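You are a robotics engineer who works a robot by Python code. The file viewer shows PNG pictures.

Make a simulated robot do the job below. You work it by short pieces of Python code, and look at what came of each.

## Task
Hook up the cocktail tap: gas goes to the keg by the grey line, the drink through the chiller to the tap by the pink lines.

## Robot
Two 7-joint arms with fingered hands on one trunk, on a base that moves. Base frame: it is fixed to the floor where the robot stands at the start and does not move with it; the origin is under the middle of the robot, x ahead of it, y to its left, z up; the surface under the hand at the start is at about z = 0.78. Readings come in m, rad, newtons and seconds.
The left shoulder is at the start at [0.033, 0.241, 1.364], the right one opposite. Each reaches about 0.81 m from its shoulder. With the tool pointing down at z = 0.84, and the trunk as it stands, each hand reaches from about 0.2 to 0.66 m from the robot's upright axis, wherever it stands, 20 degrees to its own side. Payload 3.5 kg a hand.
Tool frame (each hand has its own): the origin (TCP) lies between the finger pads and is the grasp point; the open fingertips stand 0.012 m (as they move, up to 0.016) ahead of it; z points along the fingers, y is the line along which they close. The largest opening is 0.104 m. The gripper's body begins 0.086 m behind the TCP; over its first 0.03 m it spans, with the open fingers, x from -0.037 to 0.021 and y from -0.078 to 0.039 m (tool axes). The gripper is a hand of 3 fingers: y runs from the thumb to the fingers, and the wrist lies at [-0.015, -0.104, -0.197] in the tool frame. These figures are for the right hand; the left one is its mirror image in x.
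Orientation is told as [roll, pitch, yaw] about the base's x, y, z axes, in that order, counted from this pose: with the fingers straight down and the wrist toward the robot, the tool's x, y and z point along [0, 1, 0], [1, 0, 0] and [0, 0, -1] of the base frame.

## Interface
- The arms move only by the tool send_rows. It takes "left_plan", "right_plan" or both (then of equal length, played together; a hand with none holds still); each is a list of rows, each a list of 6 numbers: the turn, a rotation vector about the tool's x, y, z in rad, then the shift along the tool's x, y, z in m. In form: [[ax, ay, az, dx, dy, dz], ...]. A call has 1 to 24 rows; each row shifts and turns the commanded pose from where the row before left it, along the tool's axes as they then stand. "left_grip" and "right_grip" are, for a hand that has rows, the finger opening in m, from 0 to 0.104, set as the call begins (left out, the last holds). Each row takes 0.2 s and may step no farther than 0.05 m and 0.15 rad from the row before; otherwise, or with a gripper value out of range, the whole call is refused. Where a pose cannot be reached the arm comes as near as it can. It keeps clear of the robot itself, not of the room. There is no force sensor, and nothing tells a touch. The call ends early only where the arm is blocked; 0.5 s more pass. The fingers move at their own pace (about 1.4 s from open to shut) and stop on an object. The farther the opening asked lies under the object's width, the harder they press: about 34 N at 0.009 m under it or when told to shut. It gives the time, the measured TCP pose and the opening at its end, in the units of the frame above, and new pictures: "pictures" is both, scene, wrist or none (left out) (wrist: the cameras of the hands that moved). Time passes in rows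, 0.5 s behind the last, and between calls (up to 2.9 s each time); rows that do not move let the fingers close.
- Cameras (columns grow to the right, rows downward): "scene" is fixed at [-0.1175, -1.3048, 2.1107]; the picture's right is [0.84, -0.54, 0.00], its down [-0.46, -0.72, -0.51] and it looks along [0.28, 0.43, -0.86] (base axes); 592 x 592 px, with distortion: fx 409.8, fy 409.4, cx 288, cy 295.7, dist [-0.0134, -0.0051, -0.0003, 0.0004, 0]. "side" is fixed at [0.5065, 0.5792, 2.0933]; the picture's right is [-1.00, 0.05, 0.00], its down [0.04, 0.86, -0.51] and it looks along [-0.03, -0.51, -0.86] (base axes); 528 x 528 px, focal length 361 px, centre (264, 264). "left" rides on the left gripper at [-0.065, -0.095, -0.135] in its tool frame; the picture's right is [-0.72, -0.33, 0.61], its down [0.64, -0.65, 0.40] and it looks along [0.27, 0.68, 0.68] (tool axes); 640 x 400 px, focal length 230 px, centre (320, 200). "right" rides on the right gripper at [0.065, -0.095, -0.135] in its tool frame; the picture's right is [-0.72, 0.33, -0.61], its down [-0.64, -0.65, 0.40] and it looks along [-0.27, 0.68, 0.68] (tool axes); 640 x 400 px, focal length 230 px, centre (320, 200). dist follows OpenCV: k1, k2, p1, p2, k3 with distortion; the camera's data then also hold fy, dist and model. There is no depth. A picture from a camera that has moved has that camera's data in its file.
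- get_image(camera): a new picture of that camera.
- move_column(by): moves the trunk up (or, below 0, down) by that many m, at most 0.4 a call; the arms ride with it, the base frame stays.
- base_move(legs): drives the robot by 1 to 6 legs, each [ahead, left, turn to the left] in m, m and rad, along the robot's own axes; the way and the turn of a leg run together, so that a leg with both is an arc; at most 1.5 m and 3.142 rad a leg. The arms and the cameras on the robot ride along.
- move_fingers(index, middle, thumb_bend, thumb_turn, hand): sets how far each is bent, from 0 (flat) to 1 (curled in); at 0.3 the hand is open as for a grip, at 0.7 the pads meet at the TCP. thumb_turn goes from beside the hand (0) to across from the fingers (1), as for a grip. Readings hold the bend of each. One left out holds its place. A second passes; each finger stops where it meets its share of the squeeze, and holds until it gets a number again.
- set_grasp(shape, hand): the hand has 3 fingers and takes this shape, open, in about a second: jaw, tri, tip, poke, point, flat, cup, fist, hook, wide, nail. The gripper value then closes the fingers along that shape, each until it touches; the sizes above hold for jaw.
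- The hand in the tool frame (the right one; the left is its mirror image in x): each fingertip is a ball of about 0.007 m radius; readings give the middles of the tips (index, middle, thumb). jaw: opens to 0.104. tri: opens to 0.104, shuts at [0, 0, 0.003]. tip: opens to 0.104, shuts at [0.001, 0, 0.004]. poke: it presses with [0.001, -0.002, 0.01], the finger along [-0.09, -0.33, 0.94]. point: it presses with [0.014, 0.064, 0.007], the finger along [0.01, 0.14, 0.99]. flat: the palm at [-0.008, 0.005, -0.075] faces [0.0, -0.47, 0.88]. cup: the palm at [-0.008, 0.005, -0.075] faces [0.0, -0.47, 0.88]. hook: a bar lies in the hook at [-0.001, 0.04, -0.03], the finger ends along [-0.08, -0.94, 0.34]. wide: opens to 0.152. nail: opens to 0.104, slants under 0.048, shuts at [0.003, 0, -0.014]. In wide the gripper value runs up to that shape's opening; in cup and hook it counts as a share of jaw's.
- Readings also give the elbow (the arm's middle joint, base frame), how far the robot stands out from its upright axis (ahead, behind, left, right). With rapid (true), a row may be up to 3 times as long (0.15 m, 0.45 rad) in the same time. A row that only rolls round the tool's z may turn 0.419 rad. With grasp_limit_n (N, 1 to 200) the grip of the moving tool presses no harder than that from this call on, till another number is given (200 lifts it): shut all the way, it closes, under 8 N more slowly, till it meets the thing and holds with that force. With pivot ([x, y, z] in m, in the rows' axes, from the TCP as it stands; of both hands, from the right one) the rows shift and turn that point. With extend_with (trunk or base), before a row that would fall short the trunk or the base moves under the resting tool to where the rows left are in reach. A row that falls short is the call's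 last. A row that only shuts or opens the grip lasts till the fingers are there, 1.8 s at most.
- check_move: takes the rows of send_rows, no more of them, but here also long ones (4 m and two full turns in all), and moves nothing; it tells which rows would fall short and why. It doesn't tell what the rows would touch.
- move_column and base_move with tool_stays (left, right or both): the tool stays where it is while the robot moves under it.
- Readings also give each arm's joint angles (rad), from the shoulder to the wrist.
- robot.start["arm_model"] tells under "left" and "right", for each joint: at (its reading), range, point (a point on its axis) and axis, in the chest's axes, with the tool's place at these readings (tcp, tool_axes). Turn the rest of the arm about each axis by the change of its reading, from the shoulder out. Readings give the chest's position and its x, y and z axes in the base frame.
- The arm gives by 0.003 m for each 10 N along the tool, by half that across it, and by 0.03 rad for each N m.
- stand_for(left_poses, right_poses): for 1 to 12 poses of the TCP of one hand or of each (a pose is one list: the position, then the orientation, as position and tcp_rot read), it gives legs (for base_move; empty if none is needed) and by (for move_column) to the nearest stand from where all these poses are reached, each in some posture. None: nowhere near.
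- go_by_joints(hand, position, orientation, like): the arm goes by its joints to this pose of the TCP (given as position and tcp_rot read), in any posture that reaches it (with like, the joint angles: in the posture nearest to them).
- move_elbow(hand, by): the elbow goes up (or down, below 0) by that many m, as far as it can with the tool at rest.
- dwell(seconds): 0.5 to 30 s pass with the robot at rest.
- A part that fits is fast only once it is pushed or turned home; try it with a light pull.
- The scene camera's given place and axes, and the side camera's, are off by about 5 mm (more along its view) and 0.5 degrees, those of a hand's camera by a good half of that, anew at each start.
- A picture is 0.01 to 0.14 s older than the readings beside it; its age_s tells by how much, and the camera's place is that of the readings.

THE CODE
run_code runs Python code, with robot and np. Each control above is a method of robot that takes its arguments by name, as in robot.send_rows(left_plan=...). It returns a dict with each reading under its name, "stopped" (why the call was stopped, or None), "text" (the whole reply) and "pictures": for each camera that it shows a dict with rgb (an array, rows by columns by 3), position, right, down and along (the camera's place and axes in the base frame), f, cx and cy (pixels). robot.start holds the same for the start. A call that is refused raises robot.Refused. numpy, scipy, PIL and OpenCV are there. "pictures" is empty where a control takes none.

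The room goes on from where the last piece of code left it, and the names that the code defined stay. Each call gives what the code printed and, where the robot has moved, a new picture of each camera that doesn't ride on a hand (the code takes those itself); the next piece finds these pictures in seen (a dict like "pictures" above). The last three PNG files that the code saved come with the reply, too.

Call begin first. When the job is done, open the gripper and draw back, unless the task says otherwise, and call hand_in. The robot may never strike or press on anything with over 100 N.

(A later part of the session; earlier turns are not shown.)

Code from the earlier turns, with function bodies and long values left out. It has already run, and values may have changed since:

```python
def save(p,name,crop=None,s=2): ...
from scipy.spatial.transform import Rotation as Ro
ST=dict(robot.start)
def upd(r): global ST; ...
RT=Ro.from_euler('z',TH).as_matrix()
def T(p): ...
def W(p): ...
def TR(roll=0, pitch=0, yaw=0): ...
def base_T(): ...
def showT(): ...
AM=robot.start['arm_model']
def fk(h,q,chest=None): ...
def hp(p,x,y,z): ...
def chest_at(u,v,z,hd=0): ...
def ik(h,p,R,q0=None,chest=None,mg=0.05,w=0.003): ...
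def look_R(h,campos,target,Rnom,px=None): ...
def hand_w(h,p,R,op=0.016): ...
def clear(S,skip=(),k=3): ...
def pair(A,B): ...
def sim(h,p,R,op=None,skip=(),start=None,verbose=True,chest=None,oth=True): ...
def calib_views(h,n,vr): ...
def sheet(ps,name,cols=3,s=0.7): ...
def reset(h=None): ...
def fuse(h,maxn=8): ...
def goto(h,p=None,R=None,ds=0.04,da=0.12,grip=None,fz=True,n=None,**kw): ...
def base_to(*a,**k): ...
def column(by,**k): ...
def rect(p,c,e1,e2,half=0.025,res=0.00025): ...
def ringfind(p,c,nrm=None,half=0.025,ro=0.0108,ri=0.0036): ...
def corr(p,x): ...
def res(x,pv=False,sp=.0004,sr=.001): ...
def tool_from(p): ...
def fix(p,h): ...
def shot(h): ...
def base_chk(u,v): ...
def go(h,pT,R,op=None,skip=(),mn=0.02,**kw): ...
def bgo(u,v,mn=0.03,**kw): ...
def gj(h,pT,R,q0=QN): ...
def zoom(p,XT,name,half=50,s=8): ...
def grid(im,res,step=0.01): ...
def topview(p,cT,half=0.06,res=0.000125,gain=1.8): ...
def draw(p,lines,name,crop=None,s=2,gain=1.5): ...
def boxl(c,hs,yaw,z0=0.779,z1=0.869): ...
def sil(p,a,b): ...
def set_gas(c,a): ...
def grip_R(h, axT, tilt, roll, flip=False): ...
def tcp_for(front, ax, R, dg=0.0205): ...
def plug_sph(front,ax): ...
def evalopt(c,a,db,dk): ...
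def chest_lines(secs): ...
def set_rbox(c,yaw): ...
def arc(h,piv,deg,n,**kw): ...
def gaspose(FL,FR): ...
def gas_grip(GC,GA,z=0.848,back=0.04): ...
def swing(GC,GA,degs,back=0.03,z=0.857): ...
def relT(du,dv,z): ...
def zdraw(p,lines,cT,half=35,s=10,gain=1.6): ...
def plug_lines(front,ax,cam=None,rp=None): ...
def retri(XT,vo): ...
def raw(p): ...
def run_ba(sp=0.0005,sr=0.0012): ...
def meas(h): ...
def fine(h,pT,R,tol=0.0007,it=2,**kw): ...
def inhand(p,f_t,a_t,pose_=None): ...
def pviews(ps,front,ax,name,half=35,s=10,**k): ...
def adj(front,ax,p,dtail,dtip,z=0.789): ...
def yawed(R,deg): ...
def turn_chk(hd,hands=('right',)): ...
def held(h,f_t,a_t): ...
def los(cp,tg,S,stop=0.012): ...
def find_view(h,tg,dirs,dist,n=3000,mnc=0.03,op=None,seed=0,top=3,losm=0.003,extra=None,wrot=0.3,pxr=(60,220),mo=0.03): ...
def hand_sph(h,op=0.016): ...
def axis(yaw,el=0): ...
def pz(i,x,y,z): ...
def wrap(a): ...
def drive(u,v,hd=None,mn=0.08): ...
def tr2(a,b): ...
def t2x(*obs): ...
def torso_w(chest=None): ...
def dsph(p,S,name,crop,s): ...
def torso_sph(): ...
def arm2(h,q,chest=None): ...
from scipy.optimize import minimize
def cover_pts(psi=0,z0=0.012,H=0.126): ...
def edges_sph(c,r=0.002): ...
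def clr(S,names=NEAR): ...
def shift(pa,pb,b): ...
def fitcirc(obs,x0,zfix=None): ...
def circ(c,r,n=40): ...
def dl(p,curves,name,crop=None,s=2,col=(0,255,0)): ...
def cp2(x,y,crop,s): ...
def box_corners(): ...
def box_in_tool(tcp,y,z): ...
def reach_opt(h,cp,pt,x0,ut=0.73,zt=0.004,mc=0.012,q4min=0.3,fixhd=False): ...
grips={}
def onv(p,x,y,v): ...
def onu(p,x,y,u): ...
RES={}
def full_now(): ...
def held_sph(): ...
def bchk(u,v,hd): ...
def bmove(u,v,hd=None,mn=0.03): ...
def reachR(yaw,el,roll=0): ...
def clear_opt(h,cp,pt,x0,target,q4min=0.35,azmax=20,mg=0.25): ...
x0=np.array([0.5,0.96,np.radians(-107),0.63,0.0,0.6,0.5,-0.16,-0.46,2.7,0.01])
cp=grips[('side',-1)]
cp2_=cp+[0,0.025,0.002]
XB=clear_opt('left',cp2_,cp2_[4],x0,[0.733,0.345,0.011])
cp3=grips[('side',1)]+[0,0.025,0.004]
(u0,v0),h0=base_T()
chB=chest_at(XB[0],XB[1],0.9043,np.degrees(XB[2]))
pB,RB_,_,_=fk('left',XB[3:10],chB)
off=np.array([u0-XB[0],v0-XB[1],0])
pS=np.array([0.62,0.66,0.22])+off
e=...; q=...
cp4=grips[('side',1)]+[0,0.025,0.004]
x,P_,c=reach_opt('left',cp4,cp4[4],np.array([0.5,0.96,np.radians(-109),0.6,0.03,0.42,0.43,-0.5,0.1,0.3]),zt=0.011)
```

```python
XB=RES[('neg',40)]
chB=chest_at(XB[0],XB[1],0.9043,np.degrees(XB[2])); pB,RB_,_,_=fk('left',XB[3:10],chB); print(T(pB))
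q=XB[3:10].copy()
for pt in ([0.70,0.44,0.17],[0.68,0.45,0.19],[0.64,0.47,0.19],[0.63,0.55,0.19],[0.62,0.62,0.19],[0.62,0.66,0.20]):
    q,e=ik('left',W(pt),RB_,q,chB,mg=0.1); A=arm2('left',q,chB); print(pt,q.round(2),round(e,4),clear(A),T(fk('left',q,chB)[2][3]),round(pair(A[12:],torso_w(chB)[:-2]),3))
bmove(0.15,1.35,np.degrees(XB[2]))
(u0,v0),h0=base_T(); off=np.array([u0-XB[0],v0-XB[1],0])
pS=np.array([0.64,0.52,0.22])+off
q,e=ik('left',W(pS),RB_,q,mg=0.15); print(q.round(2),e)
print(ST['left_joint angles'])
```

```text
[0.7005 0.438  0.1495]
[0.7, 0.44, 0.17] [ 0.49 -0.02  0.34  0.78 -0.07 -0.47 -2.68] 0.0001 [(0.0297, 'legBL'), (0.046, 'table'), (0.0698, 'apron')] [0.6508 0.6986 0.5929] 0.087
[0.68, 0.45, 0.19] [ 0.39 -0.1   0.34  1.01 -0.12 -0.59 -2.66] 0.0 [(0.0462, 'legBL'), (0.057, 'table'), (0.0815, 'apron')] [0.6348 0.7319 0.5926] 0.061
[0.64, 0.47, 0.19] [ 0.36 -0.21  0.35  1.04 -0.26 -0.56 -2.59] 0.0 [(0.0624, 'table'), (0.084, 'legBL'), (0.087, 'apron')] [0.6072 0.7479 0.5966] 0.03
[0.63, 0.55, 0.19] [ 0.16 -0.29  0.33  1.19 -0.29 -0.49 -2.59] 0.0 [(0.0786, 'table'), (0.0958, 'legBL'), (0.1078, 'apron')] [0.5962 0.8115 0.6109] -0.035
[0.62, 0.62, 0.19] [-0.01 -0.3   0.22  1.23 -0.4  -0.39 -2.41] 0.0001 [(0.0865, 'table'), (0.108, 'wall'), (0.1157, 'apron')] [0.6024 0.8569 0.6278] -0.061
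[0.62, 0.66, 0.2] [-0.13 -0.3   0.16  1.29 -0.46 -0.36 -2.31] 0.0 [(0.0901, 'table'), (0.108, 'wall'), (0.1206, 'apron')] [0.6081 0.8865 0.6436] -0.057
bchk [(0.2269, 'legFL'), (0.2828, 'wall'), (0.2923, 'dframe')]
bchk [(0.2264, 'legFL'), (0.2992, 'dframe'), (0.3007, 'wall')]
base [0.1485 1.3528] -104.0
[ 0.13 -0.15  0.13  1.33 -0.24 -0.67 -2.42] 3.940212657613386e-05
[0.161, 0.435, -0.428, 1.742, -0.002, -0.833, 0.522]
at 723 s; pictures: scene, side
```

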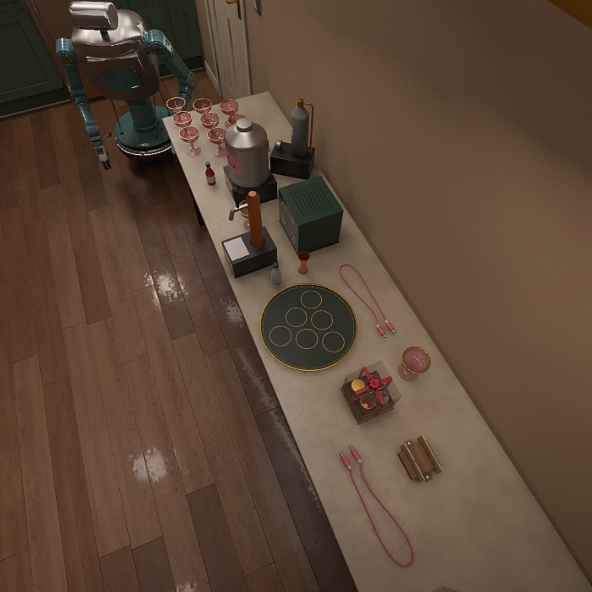

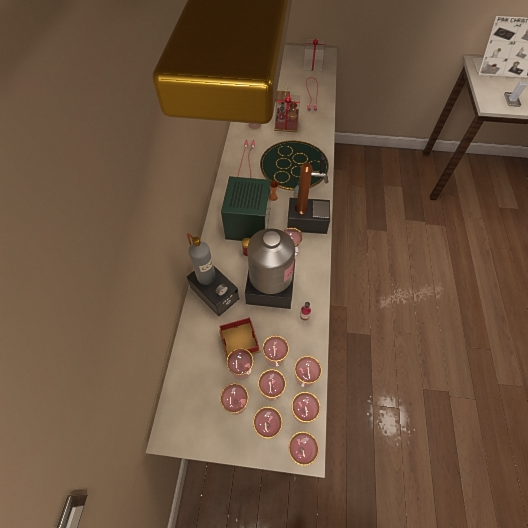

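```python
pS=np.array([0.69,0.45,0.185])+off
gj('left',pS,RB_,np.array([0.42,-0.05,0.34,0.95,-0.1,-0.55,-2.66]))
def elb(h='left'):
    q=ST[h+'_joint angles']; pts=fk(h,q)[2]; (u,v),hd=base_T(); o=np.array([u-XB[0],v-XB[1],0])
    A=arm2(h,q).copy(); A[:,:3]-=W(o)
    print('q',q,'elbow@stand',(T(pts[3])-o).round(3),'clr@stand',clear(A),'chest z',ST['chest position'][2])
elb()
goto('left',W(np.array([0.70,0.44,0.17])+off),RB_,ds=0.01); elb()
goto('left',W(np.array([0.7005,0.438,0.156])+off),RB_,ds=0.005); elb()
goto('left',W(np.array([0.7005,0.438,0.1495])+off),RB_,ds=0.003); elb()
```

```text
gj left [ 0.41 -0.07  0.33  0.94 -0.09 -0.55 -2.66] 0.0000
joint path (0.1791, 'legFL')
None
q [0.401, -0.028, 0.239, 0.948, -0.082, -0.559, -2.569] elbow@stand [0.653 0.725 0.593] clr@stand [(0.0372, 'legBL'), (0.0555, 'table'), (0.08, 'apron')] chest z 0.905
left T [0.3805 0.8254 0.1692] err mm [ 0.3 -0.3 -0.8] fk [-0.9 -0.9 -0.1] rot [-2.  0. -4.] open 0.0301
q [0.483, 0.038, 0.176, 0.761, -0.038, -0.466, -2.536] elbow@stand [0.664 0.696 0.595] clr@stand [(0.0248, 'legBL'), (0.0462, 'table'), (0.0696, 'apron')] chest z 0.9055
left T [0.3817 0.8238 0.1544] err mm [ 1.   0.2 -1.6] fk [ 0.8 -0.5 -1.4] rot [-2.  0. -4.] open 0.0301
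q [0.586, 0.075, 0.11, 0.524, -0.033, -0.335, -2.477] elbow@stand [0.666 0.665 0.599] clr@stand [(0.0211, 'legBL'), (0.035, 'table'), (0.0493, 'apron')] chest z 0.9054
left T [0.3797 0.8213 0.1519] err mm [-1.  -2.4  2.4] fk [-0.4 -0.8  0.4] rot [-2.  0. -6.] open 0.0301
q [0.641, 0.077, 0.112, 0.408, -0.051, -0.276, -2.464] elbow@stand [0.663 0.649 0.603] clr@stand [(0.0233, 'legBL'), (0.0264, 'table'), (0.0375, 'apron')] chest z 0.9054
at 729 s; pictures: scene, side
```

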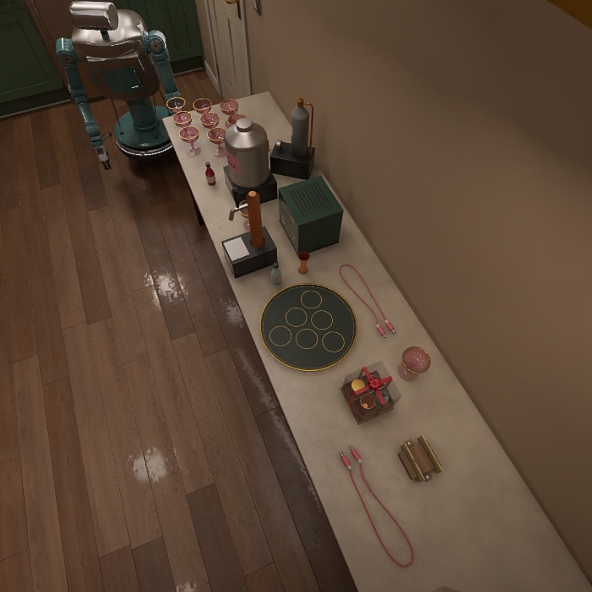

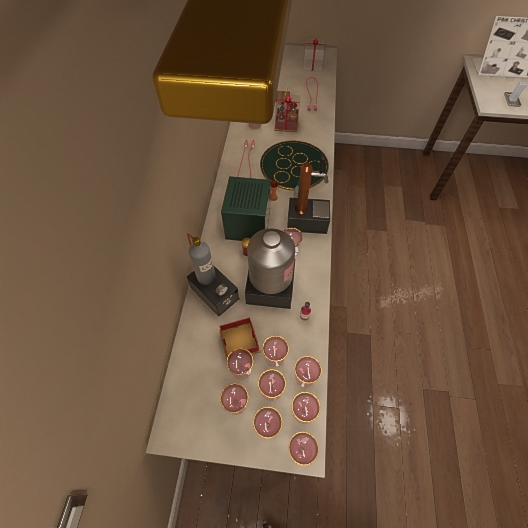

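```python
goto('left',W(np.array([0.69,0.45,0.185])+off),RB_,ds=0.01); elb()
def obs_search(h,ch,tg,box_,n=4000,sweep=((0,0),),mnc=0.04,q0=None,O=None,seed=0,bxy=None,pxr=(70,230)):
    rs=np.random.RandomState(seed); sg=1 if h=='left' else -1; wl=np.array([0.015*sg,-0.104,-0.197]); sh=fk(h,[0]*7,ch)[2][1]; out=[]
    hd=np.degrees(np.arctan2(*(ch[1][:,0]@RT)[[1,0]])); Tt=torso_w(ch)
    for i in range(n):
        c=np.array([rs.uniform(*b) for b in box_]); px=(320+sg*rs.uniform(*pxr),rs.uniform(80,320))
        Rn=TR(rs.uniform(-30,30),rs.uniform(-30,40),hd+rs.uniform(-70,70))
        p,R=look_R(h,W(c),W(tg),Rn,px); w=p+R@wl
        if not 0.33<np.linalg.norm(w-sh)<0.57: continue
        H=hand_w(h,p,R,0.016)
        if H[:,2].min()<0.05: continue
        if min(clear(H+[*W([a,b,0]),0])[0][0] for a,b in sweep)<mnc: continue
        if bxy is not None and (np.maximum(np.linalg.norm(H[:,:2]-W([*bxy,0])[:2],axis=1)-0.245,H[:,2]-0.27)-H[:,3]).min()<0.03: continue
        if O is not None and pair(H,O)<0.04: continue
        out.append((np.linalg.norm(c-tg),p,R,c,px))
    out.sort(key=lambda x:x[0]); res=[]
    for d,p,R,c,px in out[:80]:
        q,e=ik(h,p,R,ST[h+'_joint angles'] if q0 is None else q0,ch,mg=0.25)
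        if e>0.001: continue
        A=arm2(h,q,ch); ca=min(clear(A+[*W([a,b,0]),0])[0][0] for a,b in sweep); ct=pair(A[12:],Tt[:-2])
        if ca<mnc or ct<0.015 or pair(hand_w(h,p,R),Tt)<0.03: continue
        res.append((T(p),R,q)); print(round(d,3),'cam',c.round(3),'tcp',T(p),np.round(px),q.round(2),ca,round(ct,3))
        if len(res)>=4: break
    return res
OV=obs_search('right',chB,np.array([0.72,0.39,0.02]),[(0.25,0.55),(0.5,0.8),(0.15,0.45)],sweep=[(0,0),(-0.05,0),(-0.05,0.08),(-0.05,0.16)],bxy=XB[:2],O=np.vstack([arm2('left',XB[3:10],chB),hand_w('left',pB,RB_)]))
```

```text
left T [0.3696 0.8367 0.1852] err mm [-0.7  1.1  0.2] fk [-0.1  0.2 -1.7] rot [ 8. -3. -4.] open 0.0301
q [0.391, 0.094, -0.012, 0.941, -0.042, -0.571, -2.332] elbow@stand [0.682 0.721 0.594] clr@stand [(0.0227, 'legBL'), (0.0544, 'table'), (0.0791, 'apron')] chest z 0.9049
0.482 cam [0.524 0.646 0.379] tcp [0.4792 0.5022 0.2847] [103. 185.] [ 0.64 -0.15 -1.37  0.84 -1.14 -0.76  1.77] 0.053 0.038
0.484 cam [0.514 0.644 0.377] tcp [0.4762 0.5227 0.2528] [138. 194.] [ 0.62 -0.15 -1.31  0.76 -1.11 -0.63  2.02] 0.0445 0.038
0.492 cam [0.512 0.686 0.353] tcp [0.4961 0.5301 0.2701] [177. 159.] [ 0.61 -0.15 -1.39  0.82 -1.21 -0.63  1.49] 0.0666 0.032
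0.498 cam [0.483 0.677 0.351] tcp [0.4698 0.5138 0.2834] [154. 136.] [ 0.54 -0.09 -1.21  0.93 -1.36 -0.56  1.32] 0.0482 0.032
at 731 s; pictures: scene, side
```

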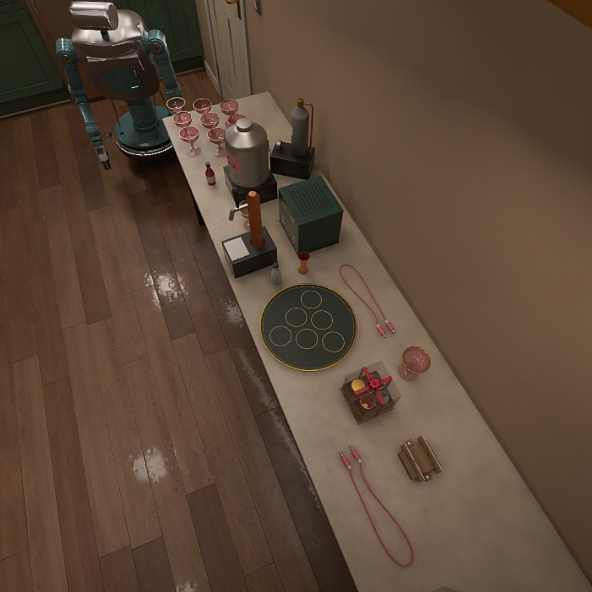

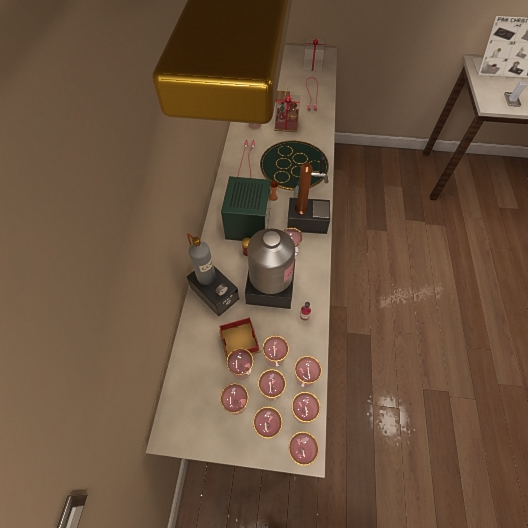

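```python
OV=obs_search('right',chB,np.array([0.72,0.39,0.02]),[(0.28,0.42),(0.68,0.8),(0.25,0.45)],sweep=[(0,0),(-0.05,0),(-0.05,0.08),(-0.05,0.16)],bxy=XB[:2],O=np.vstack([arm2('left',XB[3:10],chB),hand_w('left',pB,RB_)]),mnc=0.035)
```

```text
0.583 cam [0.4   0.768 0.327] tcp [0.4906 0.6256 0.2734] [247. 257.] [ 0.4   0.1  -1.05  0.98 -0.38  0.38  0.11] 0.0514 0.051
0.587 cam [0.387 0.759 0.333] tcp [0.438  0.603  0.2652] [229. 196.] [ 0.29  0.11 -0.85  1.11 -0.32  0.22 -0.01] 0.0448 0.04
0.591 cam [0.406 0.75  0.368] tcp [0.5245 0.626  0.3237] [245. 320.] [ 0.56  0.18 -1.3   1.14 -0.36  0.35  0.35] 0.0353 0.083
0.603 cam [0.372 0.754 0.353] tcp [0.4544 0.5965 0.3543] [132. 310.] [ 0.3   0.2  -0.87  1.15 -0.34  0.7   0.08] 0.0464 0.065
at 731 s; pictures: none, as the robot has not moved
```

```python
pO,RO,qO=OV[1]
gj('right',pO+off,RO,qO)
def lower_elbow():
    r=upd(robot.move_elbow(hand='left',by=-0.01)); reset('left'); print(r['stopped'])
gj('left',np.array([0.69,0.45,0.185])+off,RB_,np.array([0.42,-0.08,0.38,0.95,-0.1,-0.55,-2.68])); elb()
bmove(XB[0]-0.05,1.35,np.degrees(XB[2]))
bmove(XB[0]-0.05,1.10)
robot.dwell(seconds=0.5)
UB=[shot('left'),shot('right')]
save(UB[0],'a.png'); save(UB[1],'b.png'); showT()
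```

```text
gj right [ 0.29  0.11 -0.85  1.1  -0.32  0.22 -0.01] 0.0000
joint path (0.3682, 'legFL')
None
gj left [ 0.42 -0.09  0.36  0.95 -0.09 -0.56 -2.7 ] 0.0000
joint path (0.2182, 'legFL')
None
q [0.387, 0.093, -0.009, 0.949, -0.045, -0.569, -2.327] elbow@stand [0.682 0.722 0.594] clr@stand [(0.0227, 'legBL'), (0.0549, 'table'), (0.0796, 'apron')] chest z 0.9049
bchk [(0.1032, 'dframe'), (0.1092, 'wall'), (0.2204, 'legBL')]
base [0.4224 1.3486] -103.9
bchk [(0.0497, 'legBL'), (0.0972, 'dframe'), (0.1026, 'wall')]
base [0.417  1.1002] -103.9
left T [0.6436 0.5858 0.1851] rpy [  9.9  52.3 126.3] open 0.0301 q [0.387, 0.093, -0.01, 0.948, -0.044, -0.571, -2.327] elb [0.6343 0.8588 0.5942]
right T [0.3899 0.7396 0.2655] rpy [-11.1 -25.5 -38. ] open 0.0153 q [0.304, 0.119, -0.873, 1.098, -0.25, 0.222, -0.059] elb [0.1343 1.0173 0.5969]
base (array([0.417 , 1.1002]), -1.814) chest [0.3771 0.9371 0.9059] t 737.4
at 738 s; pictures: scene, side, a.png, b.png
```

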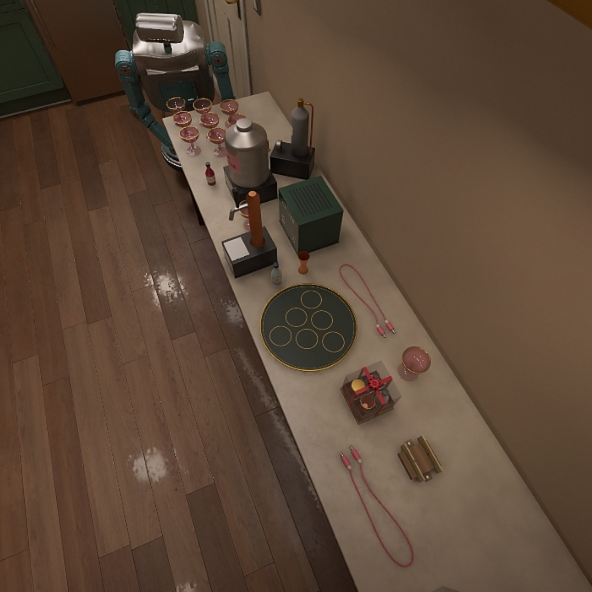

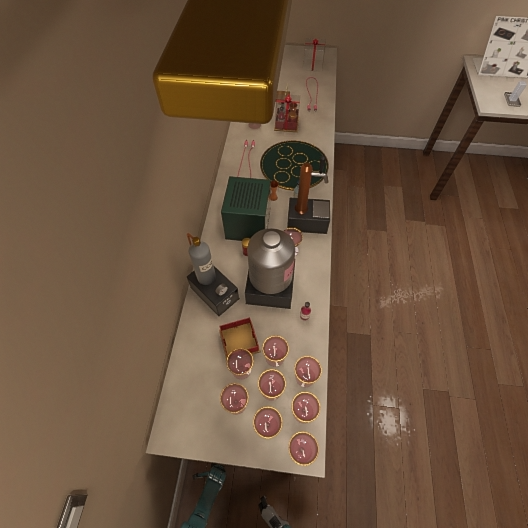

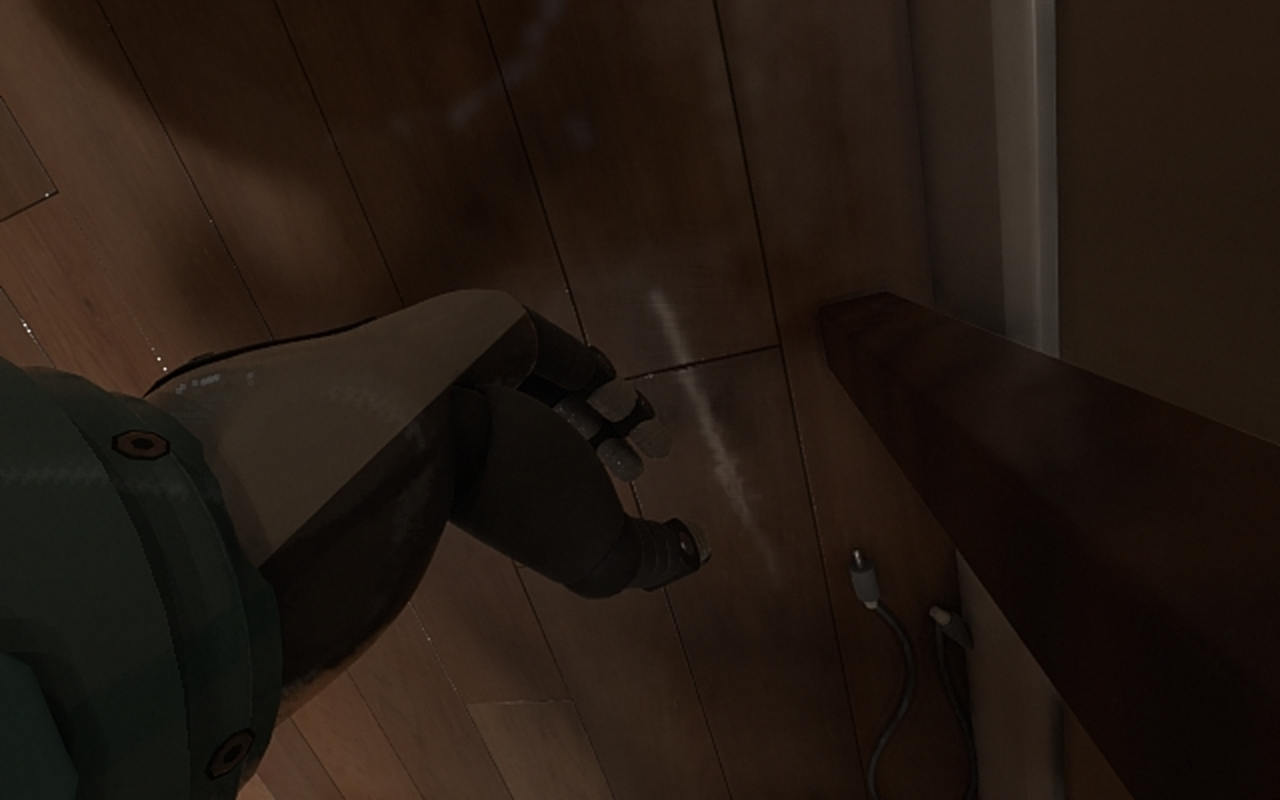

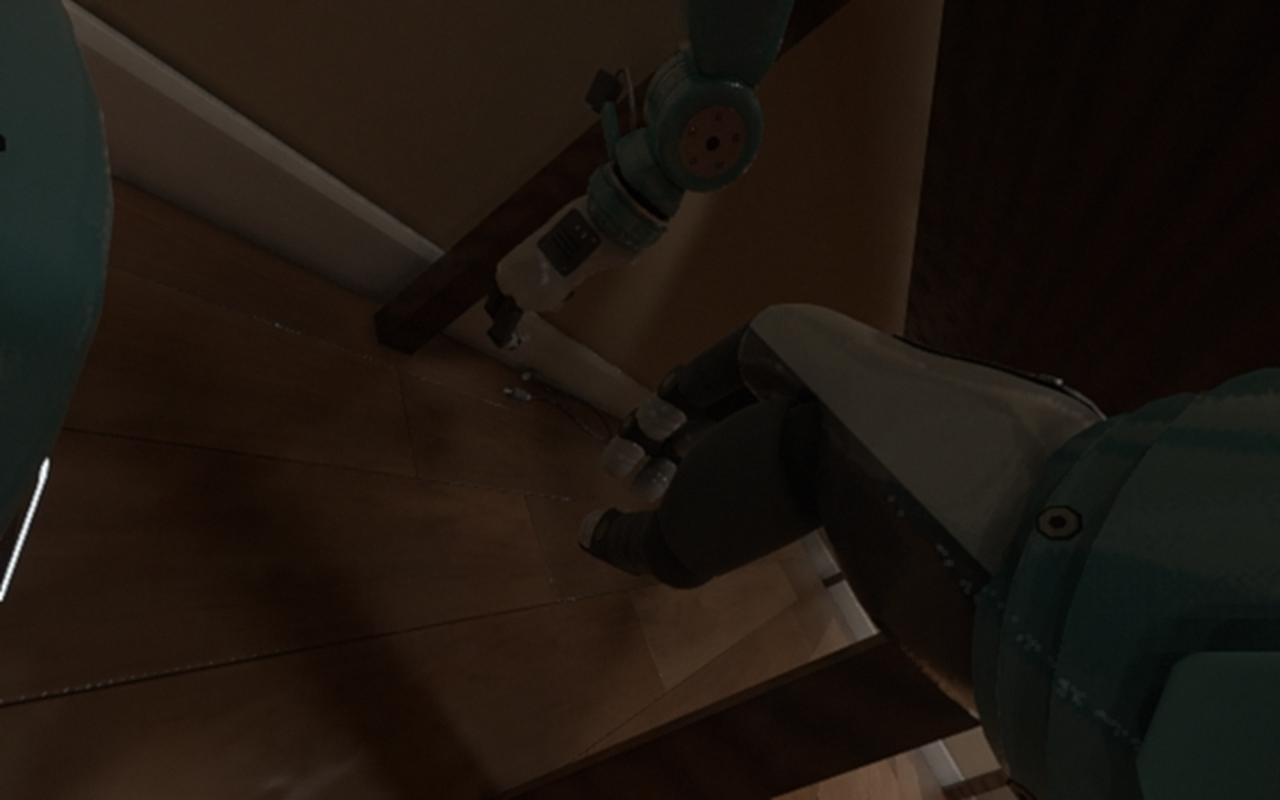

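```python
def bright(p,name,crop=None,s=2,g=2.2):
    q=dict(p); q['rgb']=(255*np.clip(p['rgb']/255*g,0,1)**0.85).astype(np.uint8); save(q,name,crop,s); return q
bmove(XB[0]-0.045,0.99)
robot.dwell(seconds=0.5)
UC=[shot('left'),shot('right')]
bright(UC[0],'a.png'); bright(UC[1],'b.png'); showT()
```

```text
bchk [(0.0087, 'legBL'), (0.0634, 'legFL'), (0.081, 'table')]
Traceback (most recent call last):
  File "code138", line 3, in <module>
    bmove(XB[0]-0.045,0.99)
    ~~~~~^^^^^^^^^^^^^^^^^^
  File "code128", line 22, in bmove
    if bchk(u,v,np.degrees(h0))<mn: reset(); raise RuntimeError('unsafe base')
                                             ^^^^^^^^^^^^^^^^^^^^^^^^^^^^^^^^^
RuntimeError: unsafe base
at 738 s; pictures: none, as the robot has not moved
```

```python
bmove(XB[0]-0.073,1.10)
bmove(XB[0]-0.073,0.99,mn=0.025)
robot.dwell(seconds=0.5)
UC=[shot('left'),shot('right')]
bright(UC[0],'a.png'); bright(UC[1],'b.png'); showT()
```

```text
bchk [(0.0511, 'legBL'), (0.1059, 'wall'), (0.1324, 'legFL')]
base [0.3934 1.1012] -103.8
bchk [(0.0353, 'legBL'), (0.0476, 'legFL'), (0.0797, 'table')]
base [0.4016 0.9884] -103.7
left T [0.6244 0.4779 0.1851] rpy [  9.9  52.3 126.3] open 0.0301 q [0.387, 0.093, -0.01, 0.948, -0.044, -0.571, -2.327] elb [0.6155 0.7473 0.595 ]
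right T [0.3718 0.6292 0.2645] rpy [-11.2 -25.4 -38. ] open 0.0153 q [0.304, 0.119, -0.873, 1.098, -0.25, 0.222, -0.059] elb [0.119  0.9096 0.5964]
base (array([0.4016, 0.9884]), -1.81) chest [0.3586 0.8258 0.9052] t 740.3
at 741 s; pictures: scene, side, a.png, b.png
```

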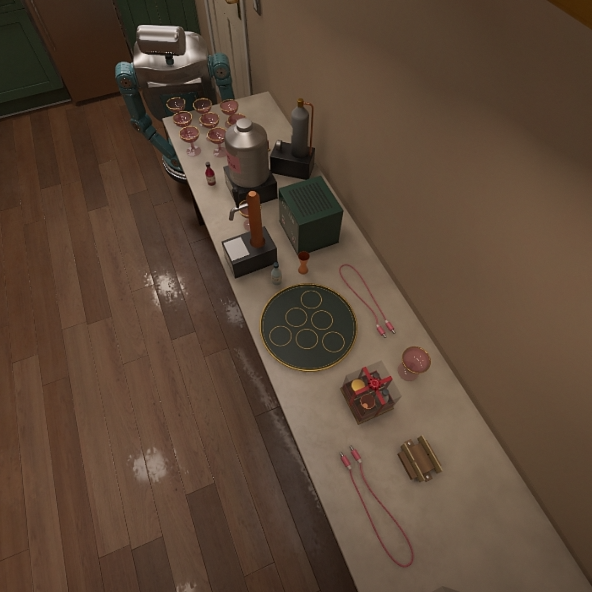

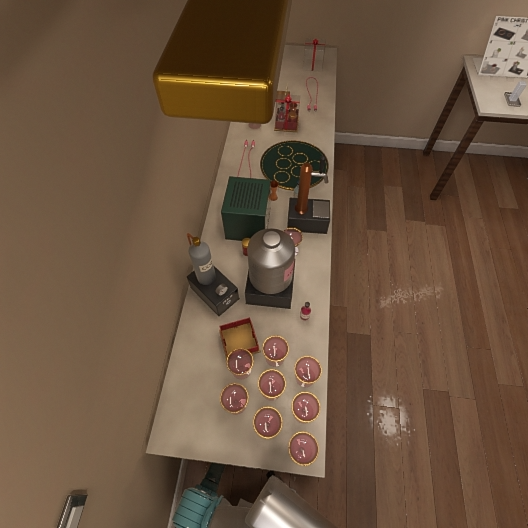

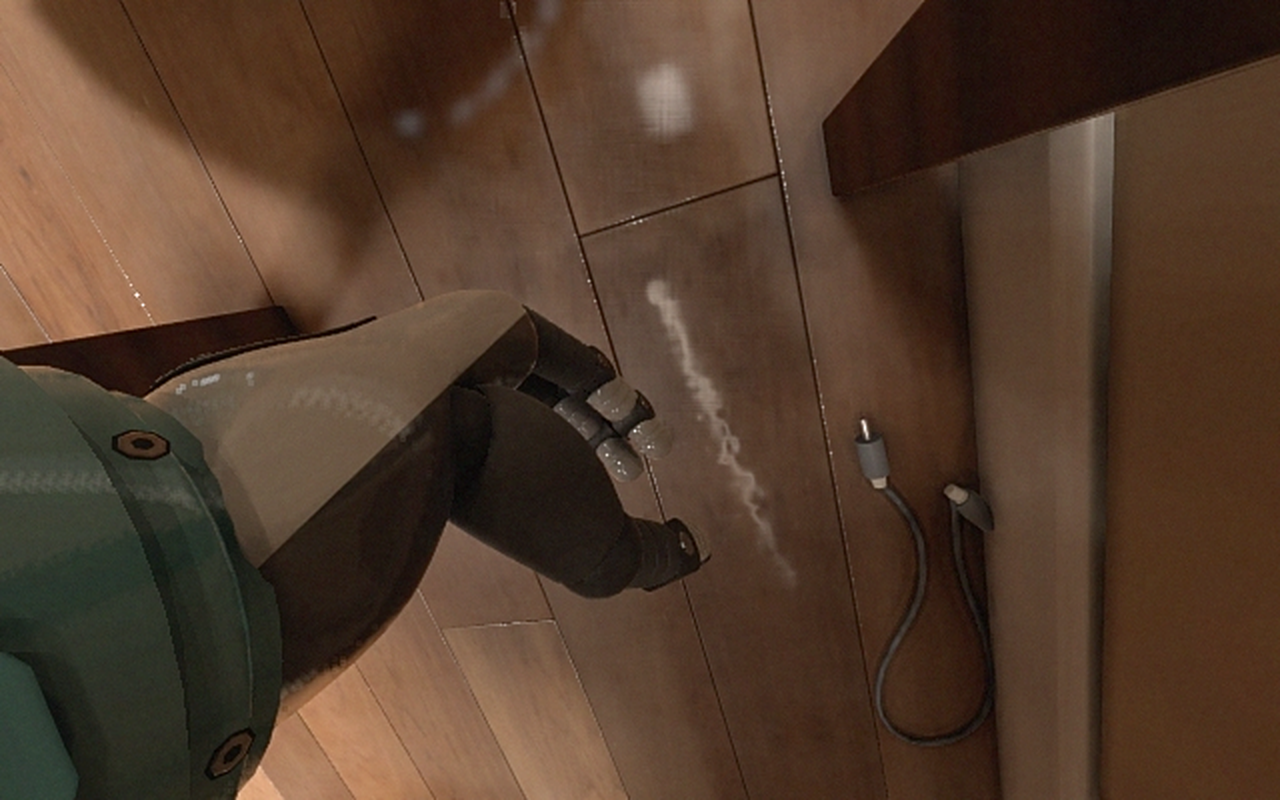

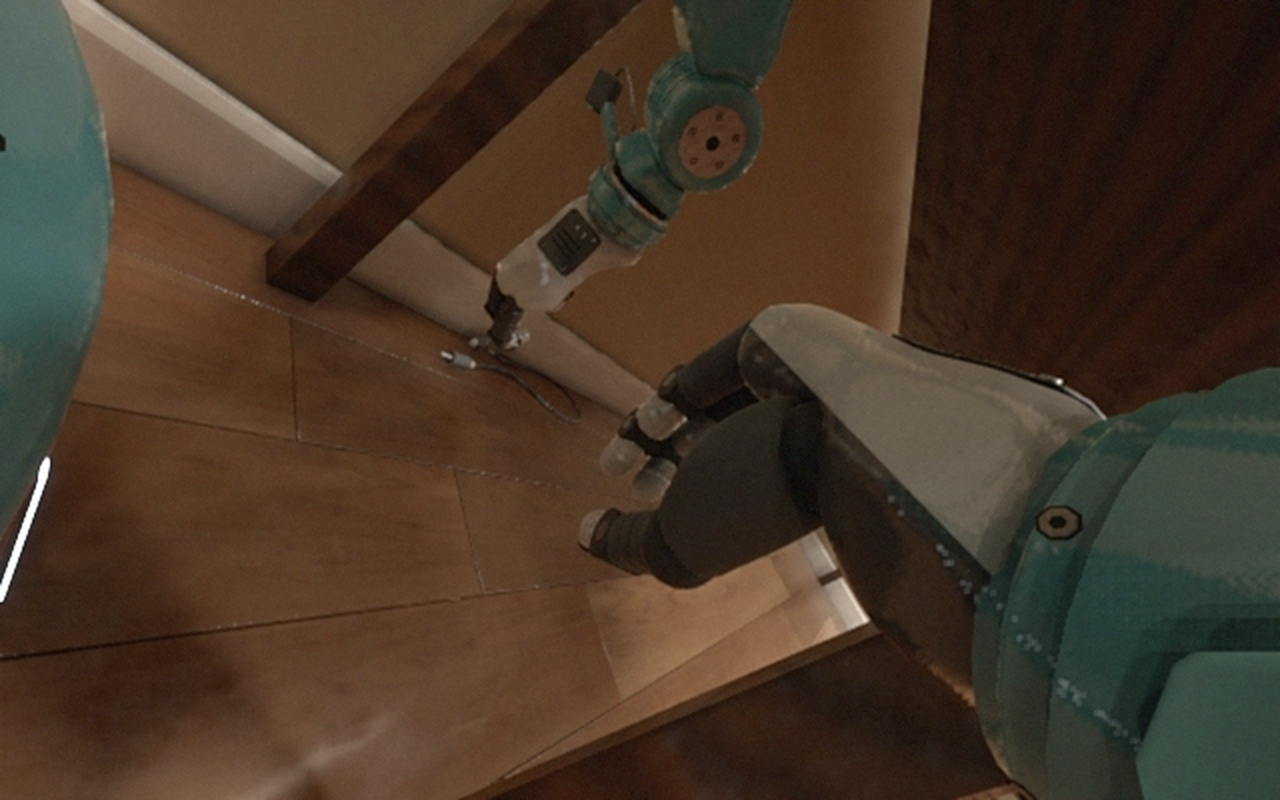

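```python
pL,pR=UC
bright(pL,'a.png',(410,195,520,385),6,g=2.6)
print('pin',t2x((pL,864,419),(pR,442,354)),'rear',t2x((pL,880,487),(pR,476,366)))
for nm,(x,y) in dict(pin=(864,419),front=(867,436),rearb=(877,477),rear=(880,487)).items(): print(nm,hp(pL,x,y,0.009).round(4), hp(UB[0],*{'pin':(856,549),'front':(859,565),'rearb':(869,598),'rear':(872,607)}[nm],0.009).round(4))
print('p2 rear',hp(pL,948,489,0.009),hp(pL,990,525,0.009))
print([hp(pL,x,y,0.0025).round(3) for x,y in [(905,508),(921,545),(922,585),(900,635),(880,690),(895,730),(930,742),(970,730),(990,690),(982,630),(962,580),(956,530)]])
print('skirt',hp(pL,965,250,0),hp(pL,992,550,0))
```

```text
pin (array([0.7321, 0.4091, 0.0099]), [array([-0.3,  0.6]), array([-0.4, -0.2])]) rear (array([0.7355, 0.3524, 0.0116]), [array([-0.5,  1.3]), array([-0.7, -0.3])])
pin [0.7327 0.4096 0.009 ] [0.7336 0.4121 0.009 ]
front [0.7331 0.396  0.009 ] [0.7339 0.3965 0.009 ]
rearb [0.7358 0.3616 0.009 ] [0.7374 0.3629 0.009 ]
rear [0.7369 0.3528 0.009 ] [0.7386 0.3535 0.009 ]
p2 rear [0.7816 0.3436 0.009 ] [0.8067 0.3087 0.009 ]
[array([0.754, 0.328, 0.003]), array([0.762, 0.292, 0.003]), array([0.759, 0.254, 0.003]), array([0.738, 0.203, 0.003]), array([0.715, 0.14 , 0.003]), array([0.722, 0.09 , 0.003]), array([0.75 , 0.074, 0.003]), array([0.784, 0.089, 0.003]), array([0.802, 0.137, 0.003]), array([0.799, 0.203, 0.003]), array([0.788, 0.255, 0.003]), array([0.787, 0.303, 0.003])]
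skirt [0.806  0.5078 0.    ] [0.8108 0.2789 0.    ]
at 741 s; pictures: a.png
```

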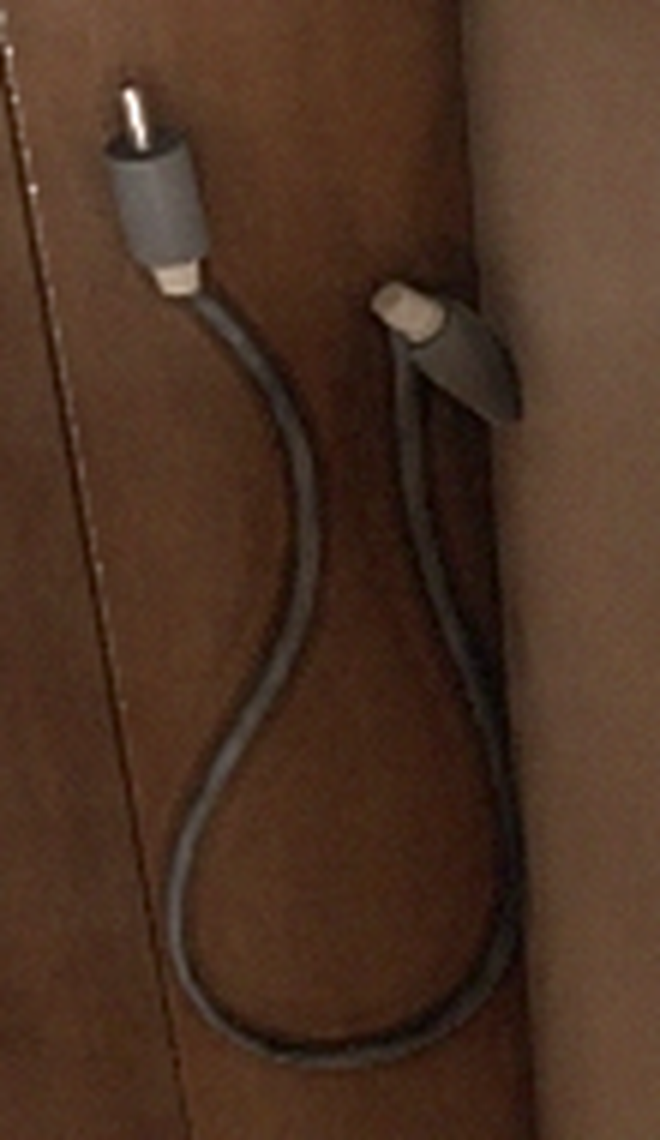

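```python
P1=dict(pin=np.array([0.7327,0.4096,0.009]),rear=np.array([0.7369,0.3528,0.009]))
bmove(XB[0]-0.068,1.33,mn=0.025)
bmove(0.1,1.35)
column(0.2); column(0.2)
hd=np.degrees(base_T()[1])
gj('left',relT(0.45,0.2,1.05),TR(0,-20,hd-5),np.array([0.1,0.25,-0.15,2.35,0.05,-1.3,0.2]))
gj('right',relT(0.45,-0.2,1.05),TR(0,-20,hd+5),np.array([0.1,0.25,-0.15,2.35,0.05,-1.3,0.2]))
showT()
```

```text
bchk [(0.0342, 'legBL'), (0.0488, 'legFL'), (0.0798, 'table')]
base [0.4014 1.3366] -103.5
bchk [(0.1193, 'dframe'), (0.1216, 'wall'), (0.2102, 'legFL')]
base [0.0952 1.3537] -103.4
chest [0.0752 1.274  1.1051] None
chest [0.0874 1.3297 1.3041] None
gj left [ 0.16  0.23 -0.16  2.36  0.09 -1.44  0.22] 0.0075
Traceback (most recent call last):
  File "code141", line 6, in <module>
    gj('left',relT(0.45,0.2,1.05),TR(0,-20,hd-5),np.array([0.1,0.25,-0.15,2.35,0.05,-1.3,0.2]))
    ~~^^^^^^^^^^^^^^^^^^^^^^^^^^^^^^^^^^^^^^^^^^^^^^^^^^^^^^^^^^^^^^^^^^^^^^^^^^^^^^^^^^^^^^^^^
  File "code20", line 5, in gj
    if e>0.003: raise RuntimeError('noik')
                ^^^^^^^^^^^^^^^^^^^^^^^^^^
RuntimeError: noik
at 751 s; pictures: scene, side
```

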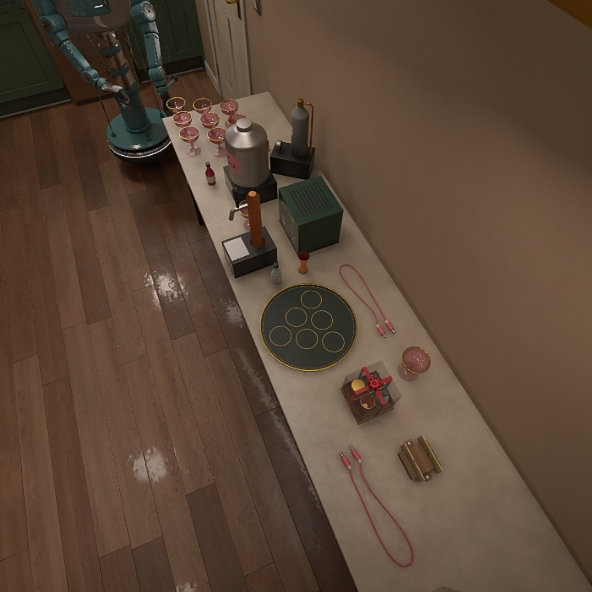

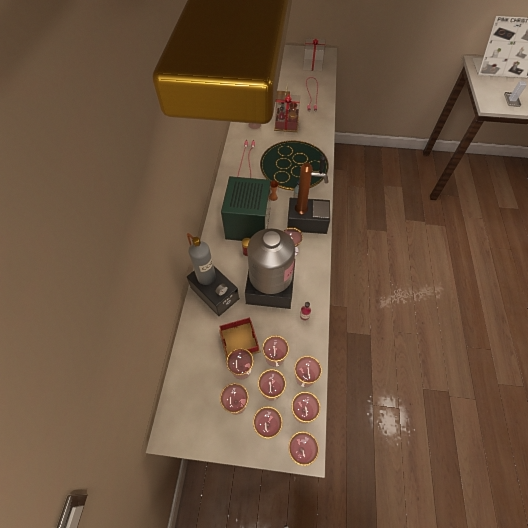

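```python
QC=np.array([0.1,0.25,-0.15,2.25,0.05,-1.3,0.2])
def carry(h,z=None):
    hd=np.degrees(base_T()[1]); sg=1 if h=='left' else -1
    gj(h,relT(0.47,0.2*sg,ST['chest position'][2]-0.28 if z is None else z),TR(0,-15,hd-5*sg),QC)
carry('left'); carry('right')
bmove(-0.3,1.2)
bmove(-0.3,1.2,0)
bmove(-0.3,0.45)
bmove(-0.05,0.45,0)
showT()
```

```text
gj left [ 0.21  0.21 -0.17  2.25  0.1  -1.45  0.21] 0.0000
joint path (0.1364, 'table')
None
gj right [ 0.21  0.21 -0.17  2.24  0.1  -1.45  0.2 ] 0.0000
joint path (0.303, 'table')
None
bchk [(0.2723, 'g7'), (0.3081, 'table'), (0.3439, 'apron')]
base [-0.2985  1.2006] -103.4
bchk [(0.3202, 'g7'), (0.3381, 'table'), (0.3763, 'apron')]
bchk [(0.4036, 'g7'), (0.4216, 'table'), (0.454, 'apron')]
base [-0.304   1.1984] -1.9
bchk [(0.1377, 'g5'), (0.138, 'g2'), (0.1475, 'g7')]
base [-0.2908  0.456 ] -0.7
bchk [(0.1398, 'g2'), (0.1533, 'g7'), (0.1954, 'g5')]
bchk [(0.0714, 'legFL'), (0.1093, 'g1'), (0.1124, 'g2')]
base [-0.0507  0.4478] -0.4
left T [0.4274 0.6453 1.0236] rpy [ -0.1 -15.1  -5.3] open 0.0301 q [0.199, 0.206, -0.161, 2.25, 0.101, -1.442, 0.195] elb [0.0668 0.7446 1.0157]
right T [0.4237 0.2444 1.0247] rpy [  0.2 -15.1   4.6] open 0.0153 q [0.211, 0.229, -0.182, 2.244, 0.108, -1.442, 0.222] elb [0.0635 0.1448 1.0157]
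base (array([-0.0507,  0.4478]), -0.0069999999999999785) chest [-0.0254  0.4481  1.3052] t 773.5
at 774 s; pictures: scene, side
```

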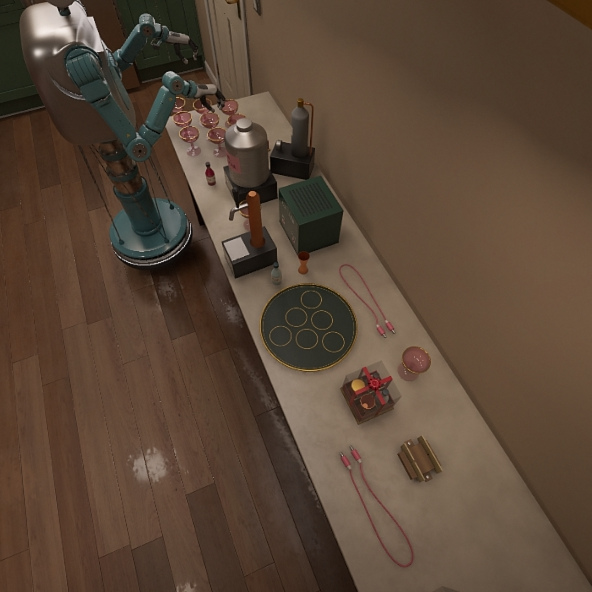

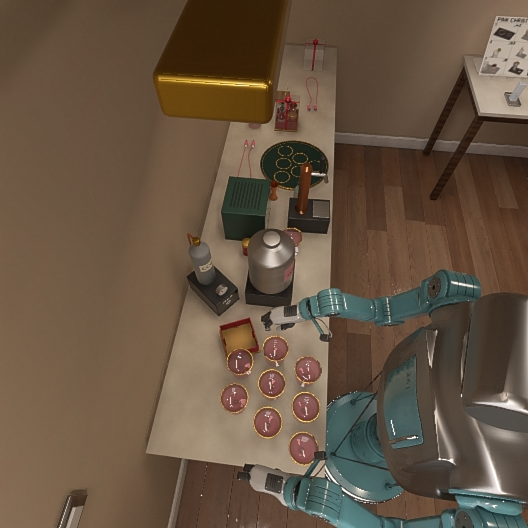

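```python
column(-0.07,tool_stays='both')
bmove(-0.025,0.43,mn=0.02)
def boxR(yaw): return Ro.from_euler('z',np.radians(yaw)).as_matrix()
BC=np.array([0.549,0.2165,0.78]); BY=24.0
pp=BC+boxR(BY)@[0.056,-0.028,0.044]
Rk=TR(0,0,BY)
print(sim('right',W(pp),Rk,op=0.03,skip=('rbox',)))
go('right',pp+[0,0,0.11],Rk,op=0.034)
robot.dwell(seconds=0.5)
pr=shot('right')
def box_curves(c,Rm):
    P_=box_corners()@Rm.T+c; P_=np.vstack([P_,P_[4:]+Rm@[0,0,0.005]])
    E=[(0,1),(1,2),(2,3),(3,0),(8,9),(9,10),(10,11),(11,8)]
    return [[W(P_[a]+t*(P_[b]-P_[a])) for t in np.linspace(0,1,14)] for a,b in E]
dl(pr,box_curves(BC,boxR(BY)),'a.png',(140,200,380,400),5)
```

```text
chest [-0.0091  0.4471  1.2385] None
bchk [(0.0559, 'legFL'), (0.0878, 'bottle'), (0.1105, 'g1')]
base [-0.0225  0.4301] -0.2
sim right ikerr 0.0000 [(0.0326, 'h:table'), (0.0449, 'h:g0'), (0.0475, 'a:keg'), (0.0477, 'h:g1')] other 0.246 q [ 0.79  0.18 -0.23  1.01  0.51 -1.06 -0.38]
(np.float64(3.803347269656658e-05), 0.0326, 0.2455330353328354, array([ 0.7916,  0.1788, -0.2308,  1.0129,  0.5092, -1.0576, -0.378 ]))
sim right ikerr 0.0000 [(0.0467, 'a:keg'), (0.0759, 'a:bottle'), (0.0764, 'h:keg'), (0.0776, 'a:kegn')] other 0.248 q [ 0.87  0.2  -0.2   1.27  0.49 -1.38 -0.27]
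right T [0.6102 0.2145 0.9349] err mm [-1.3  0.8  0.9] fk [-2.1 -0.6  0.2] rot [-1. -1. -4.] open 0.033
at 779 s; pictures: scene, side, a.png
```

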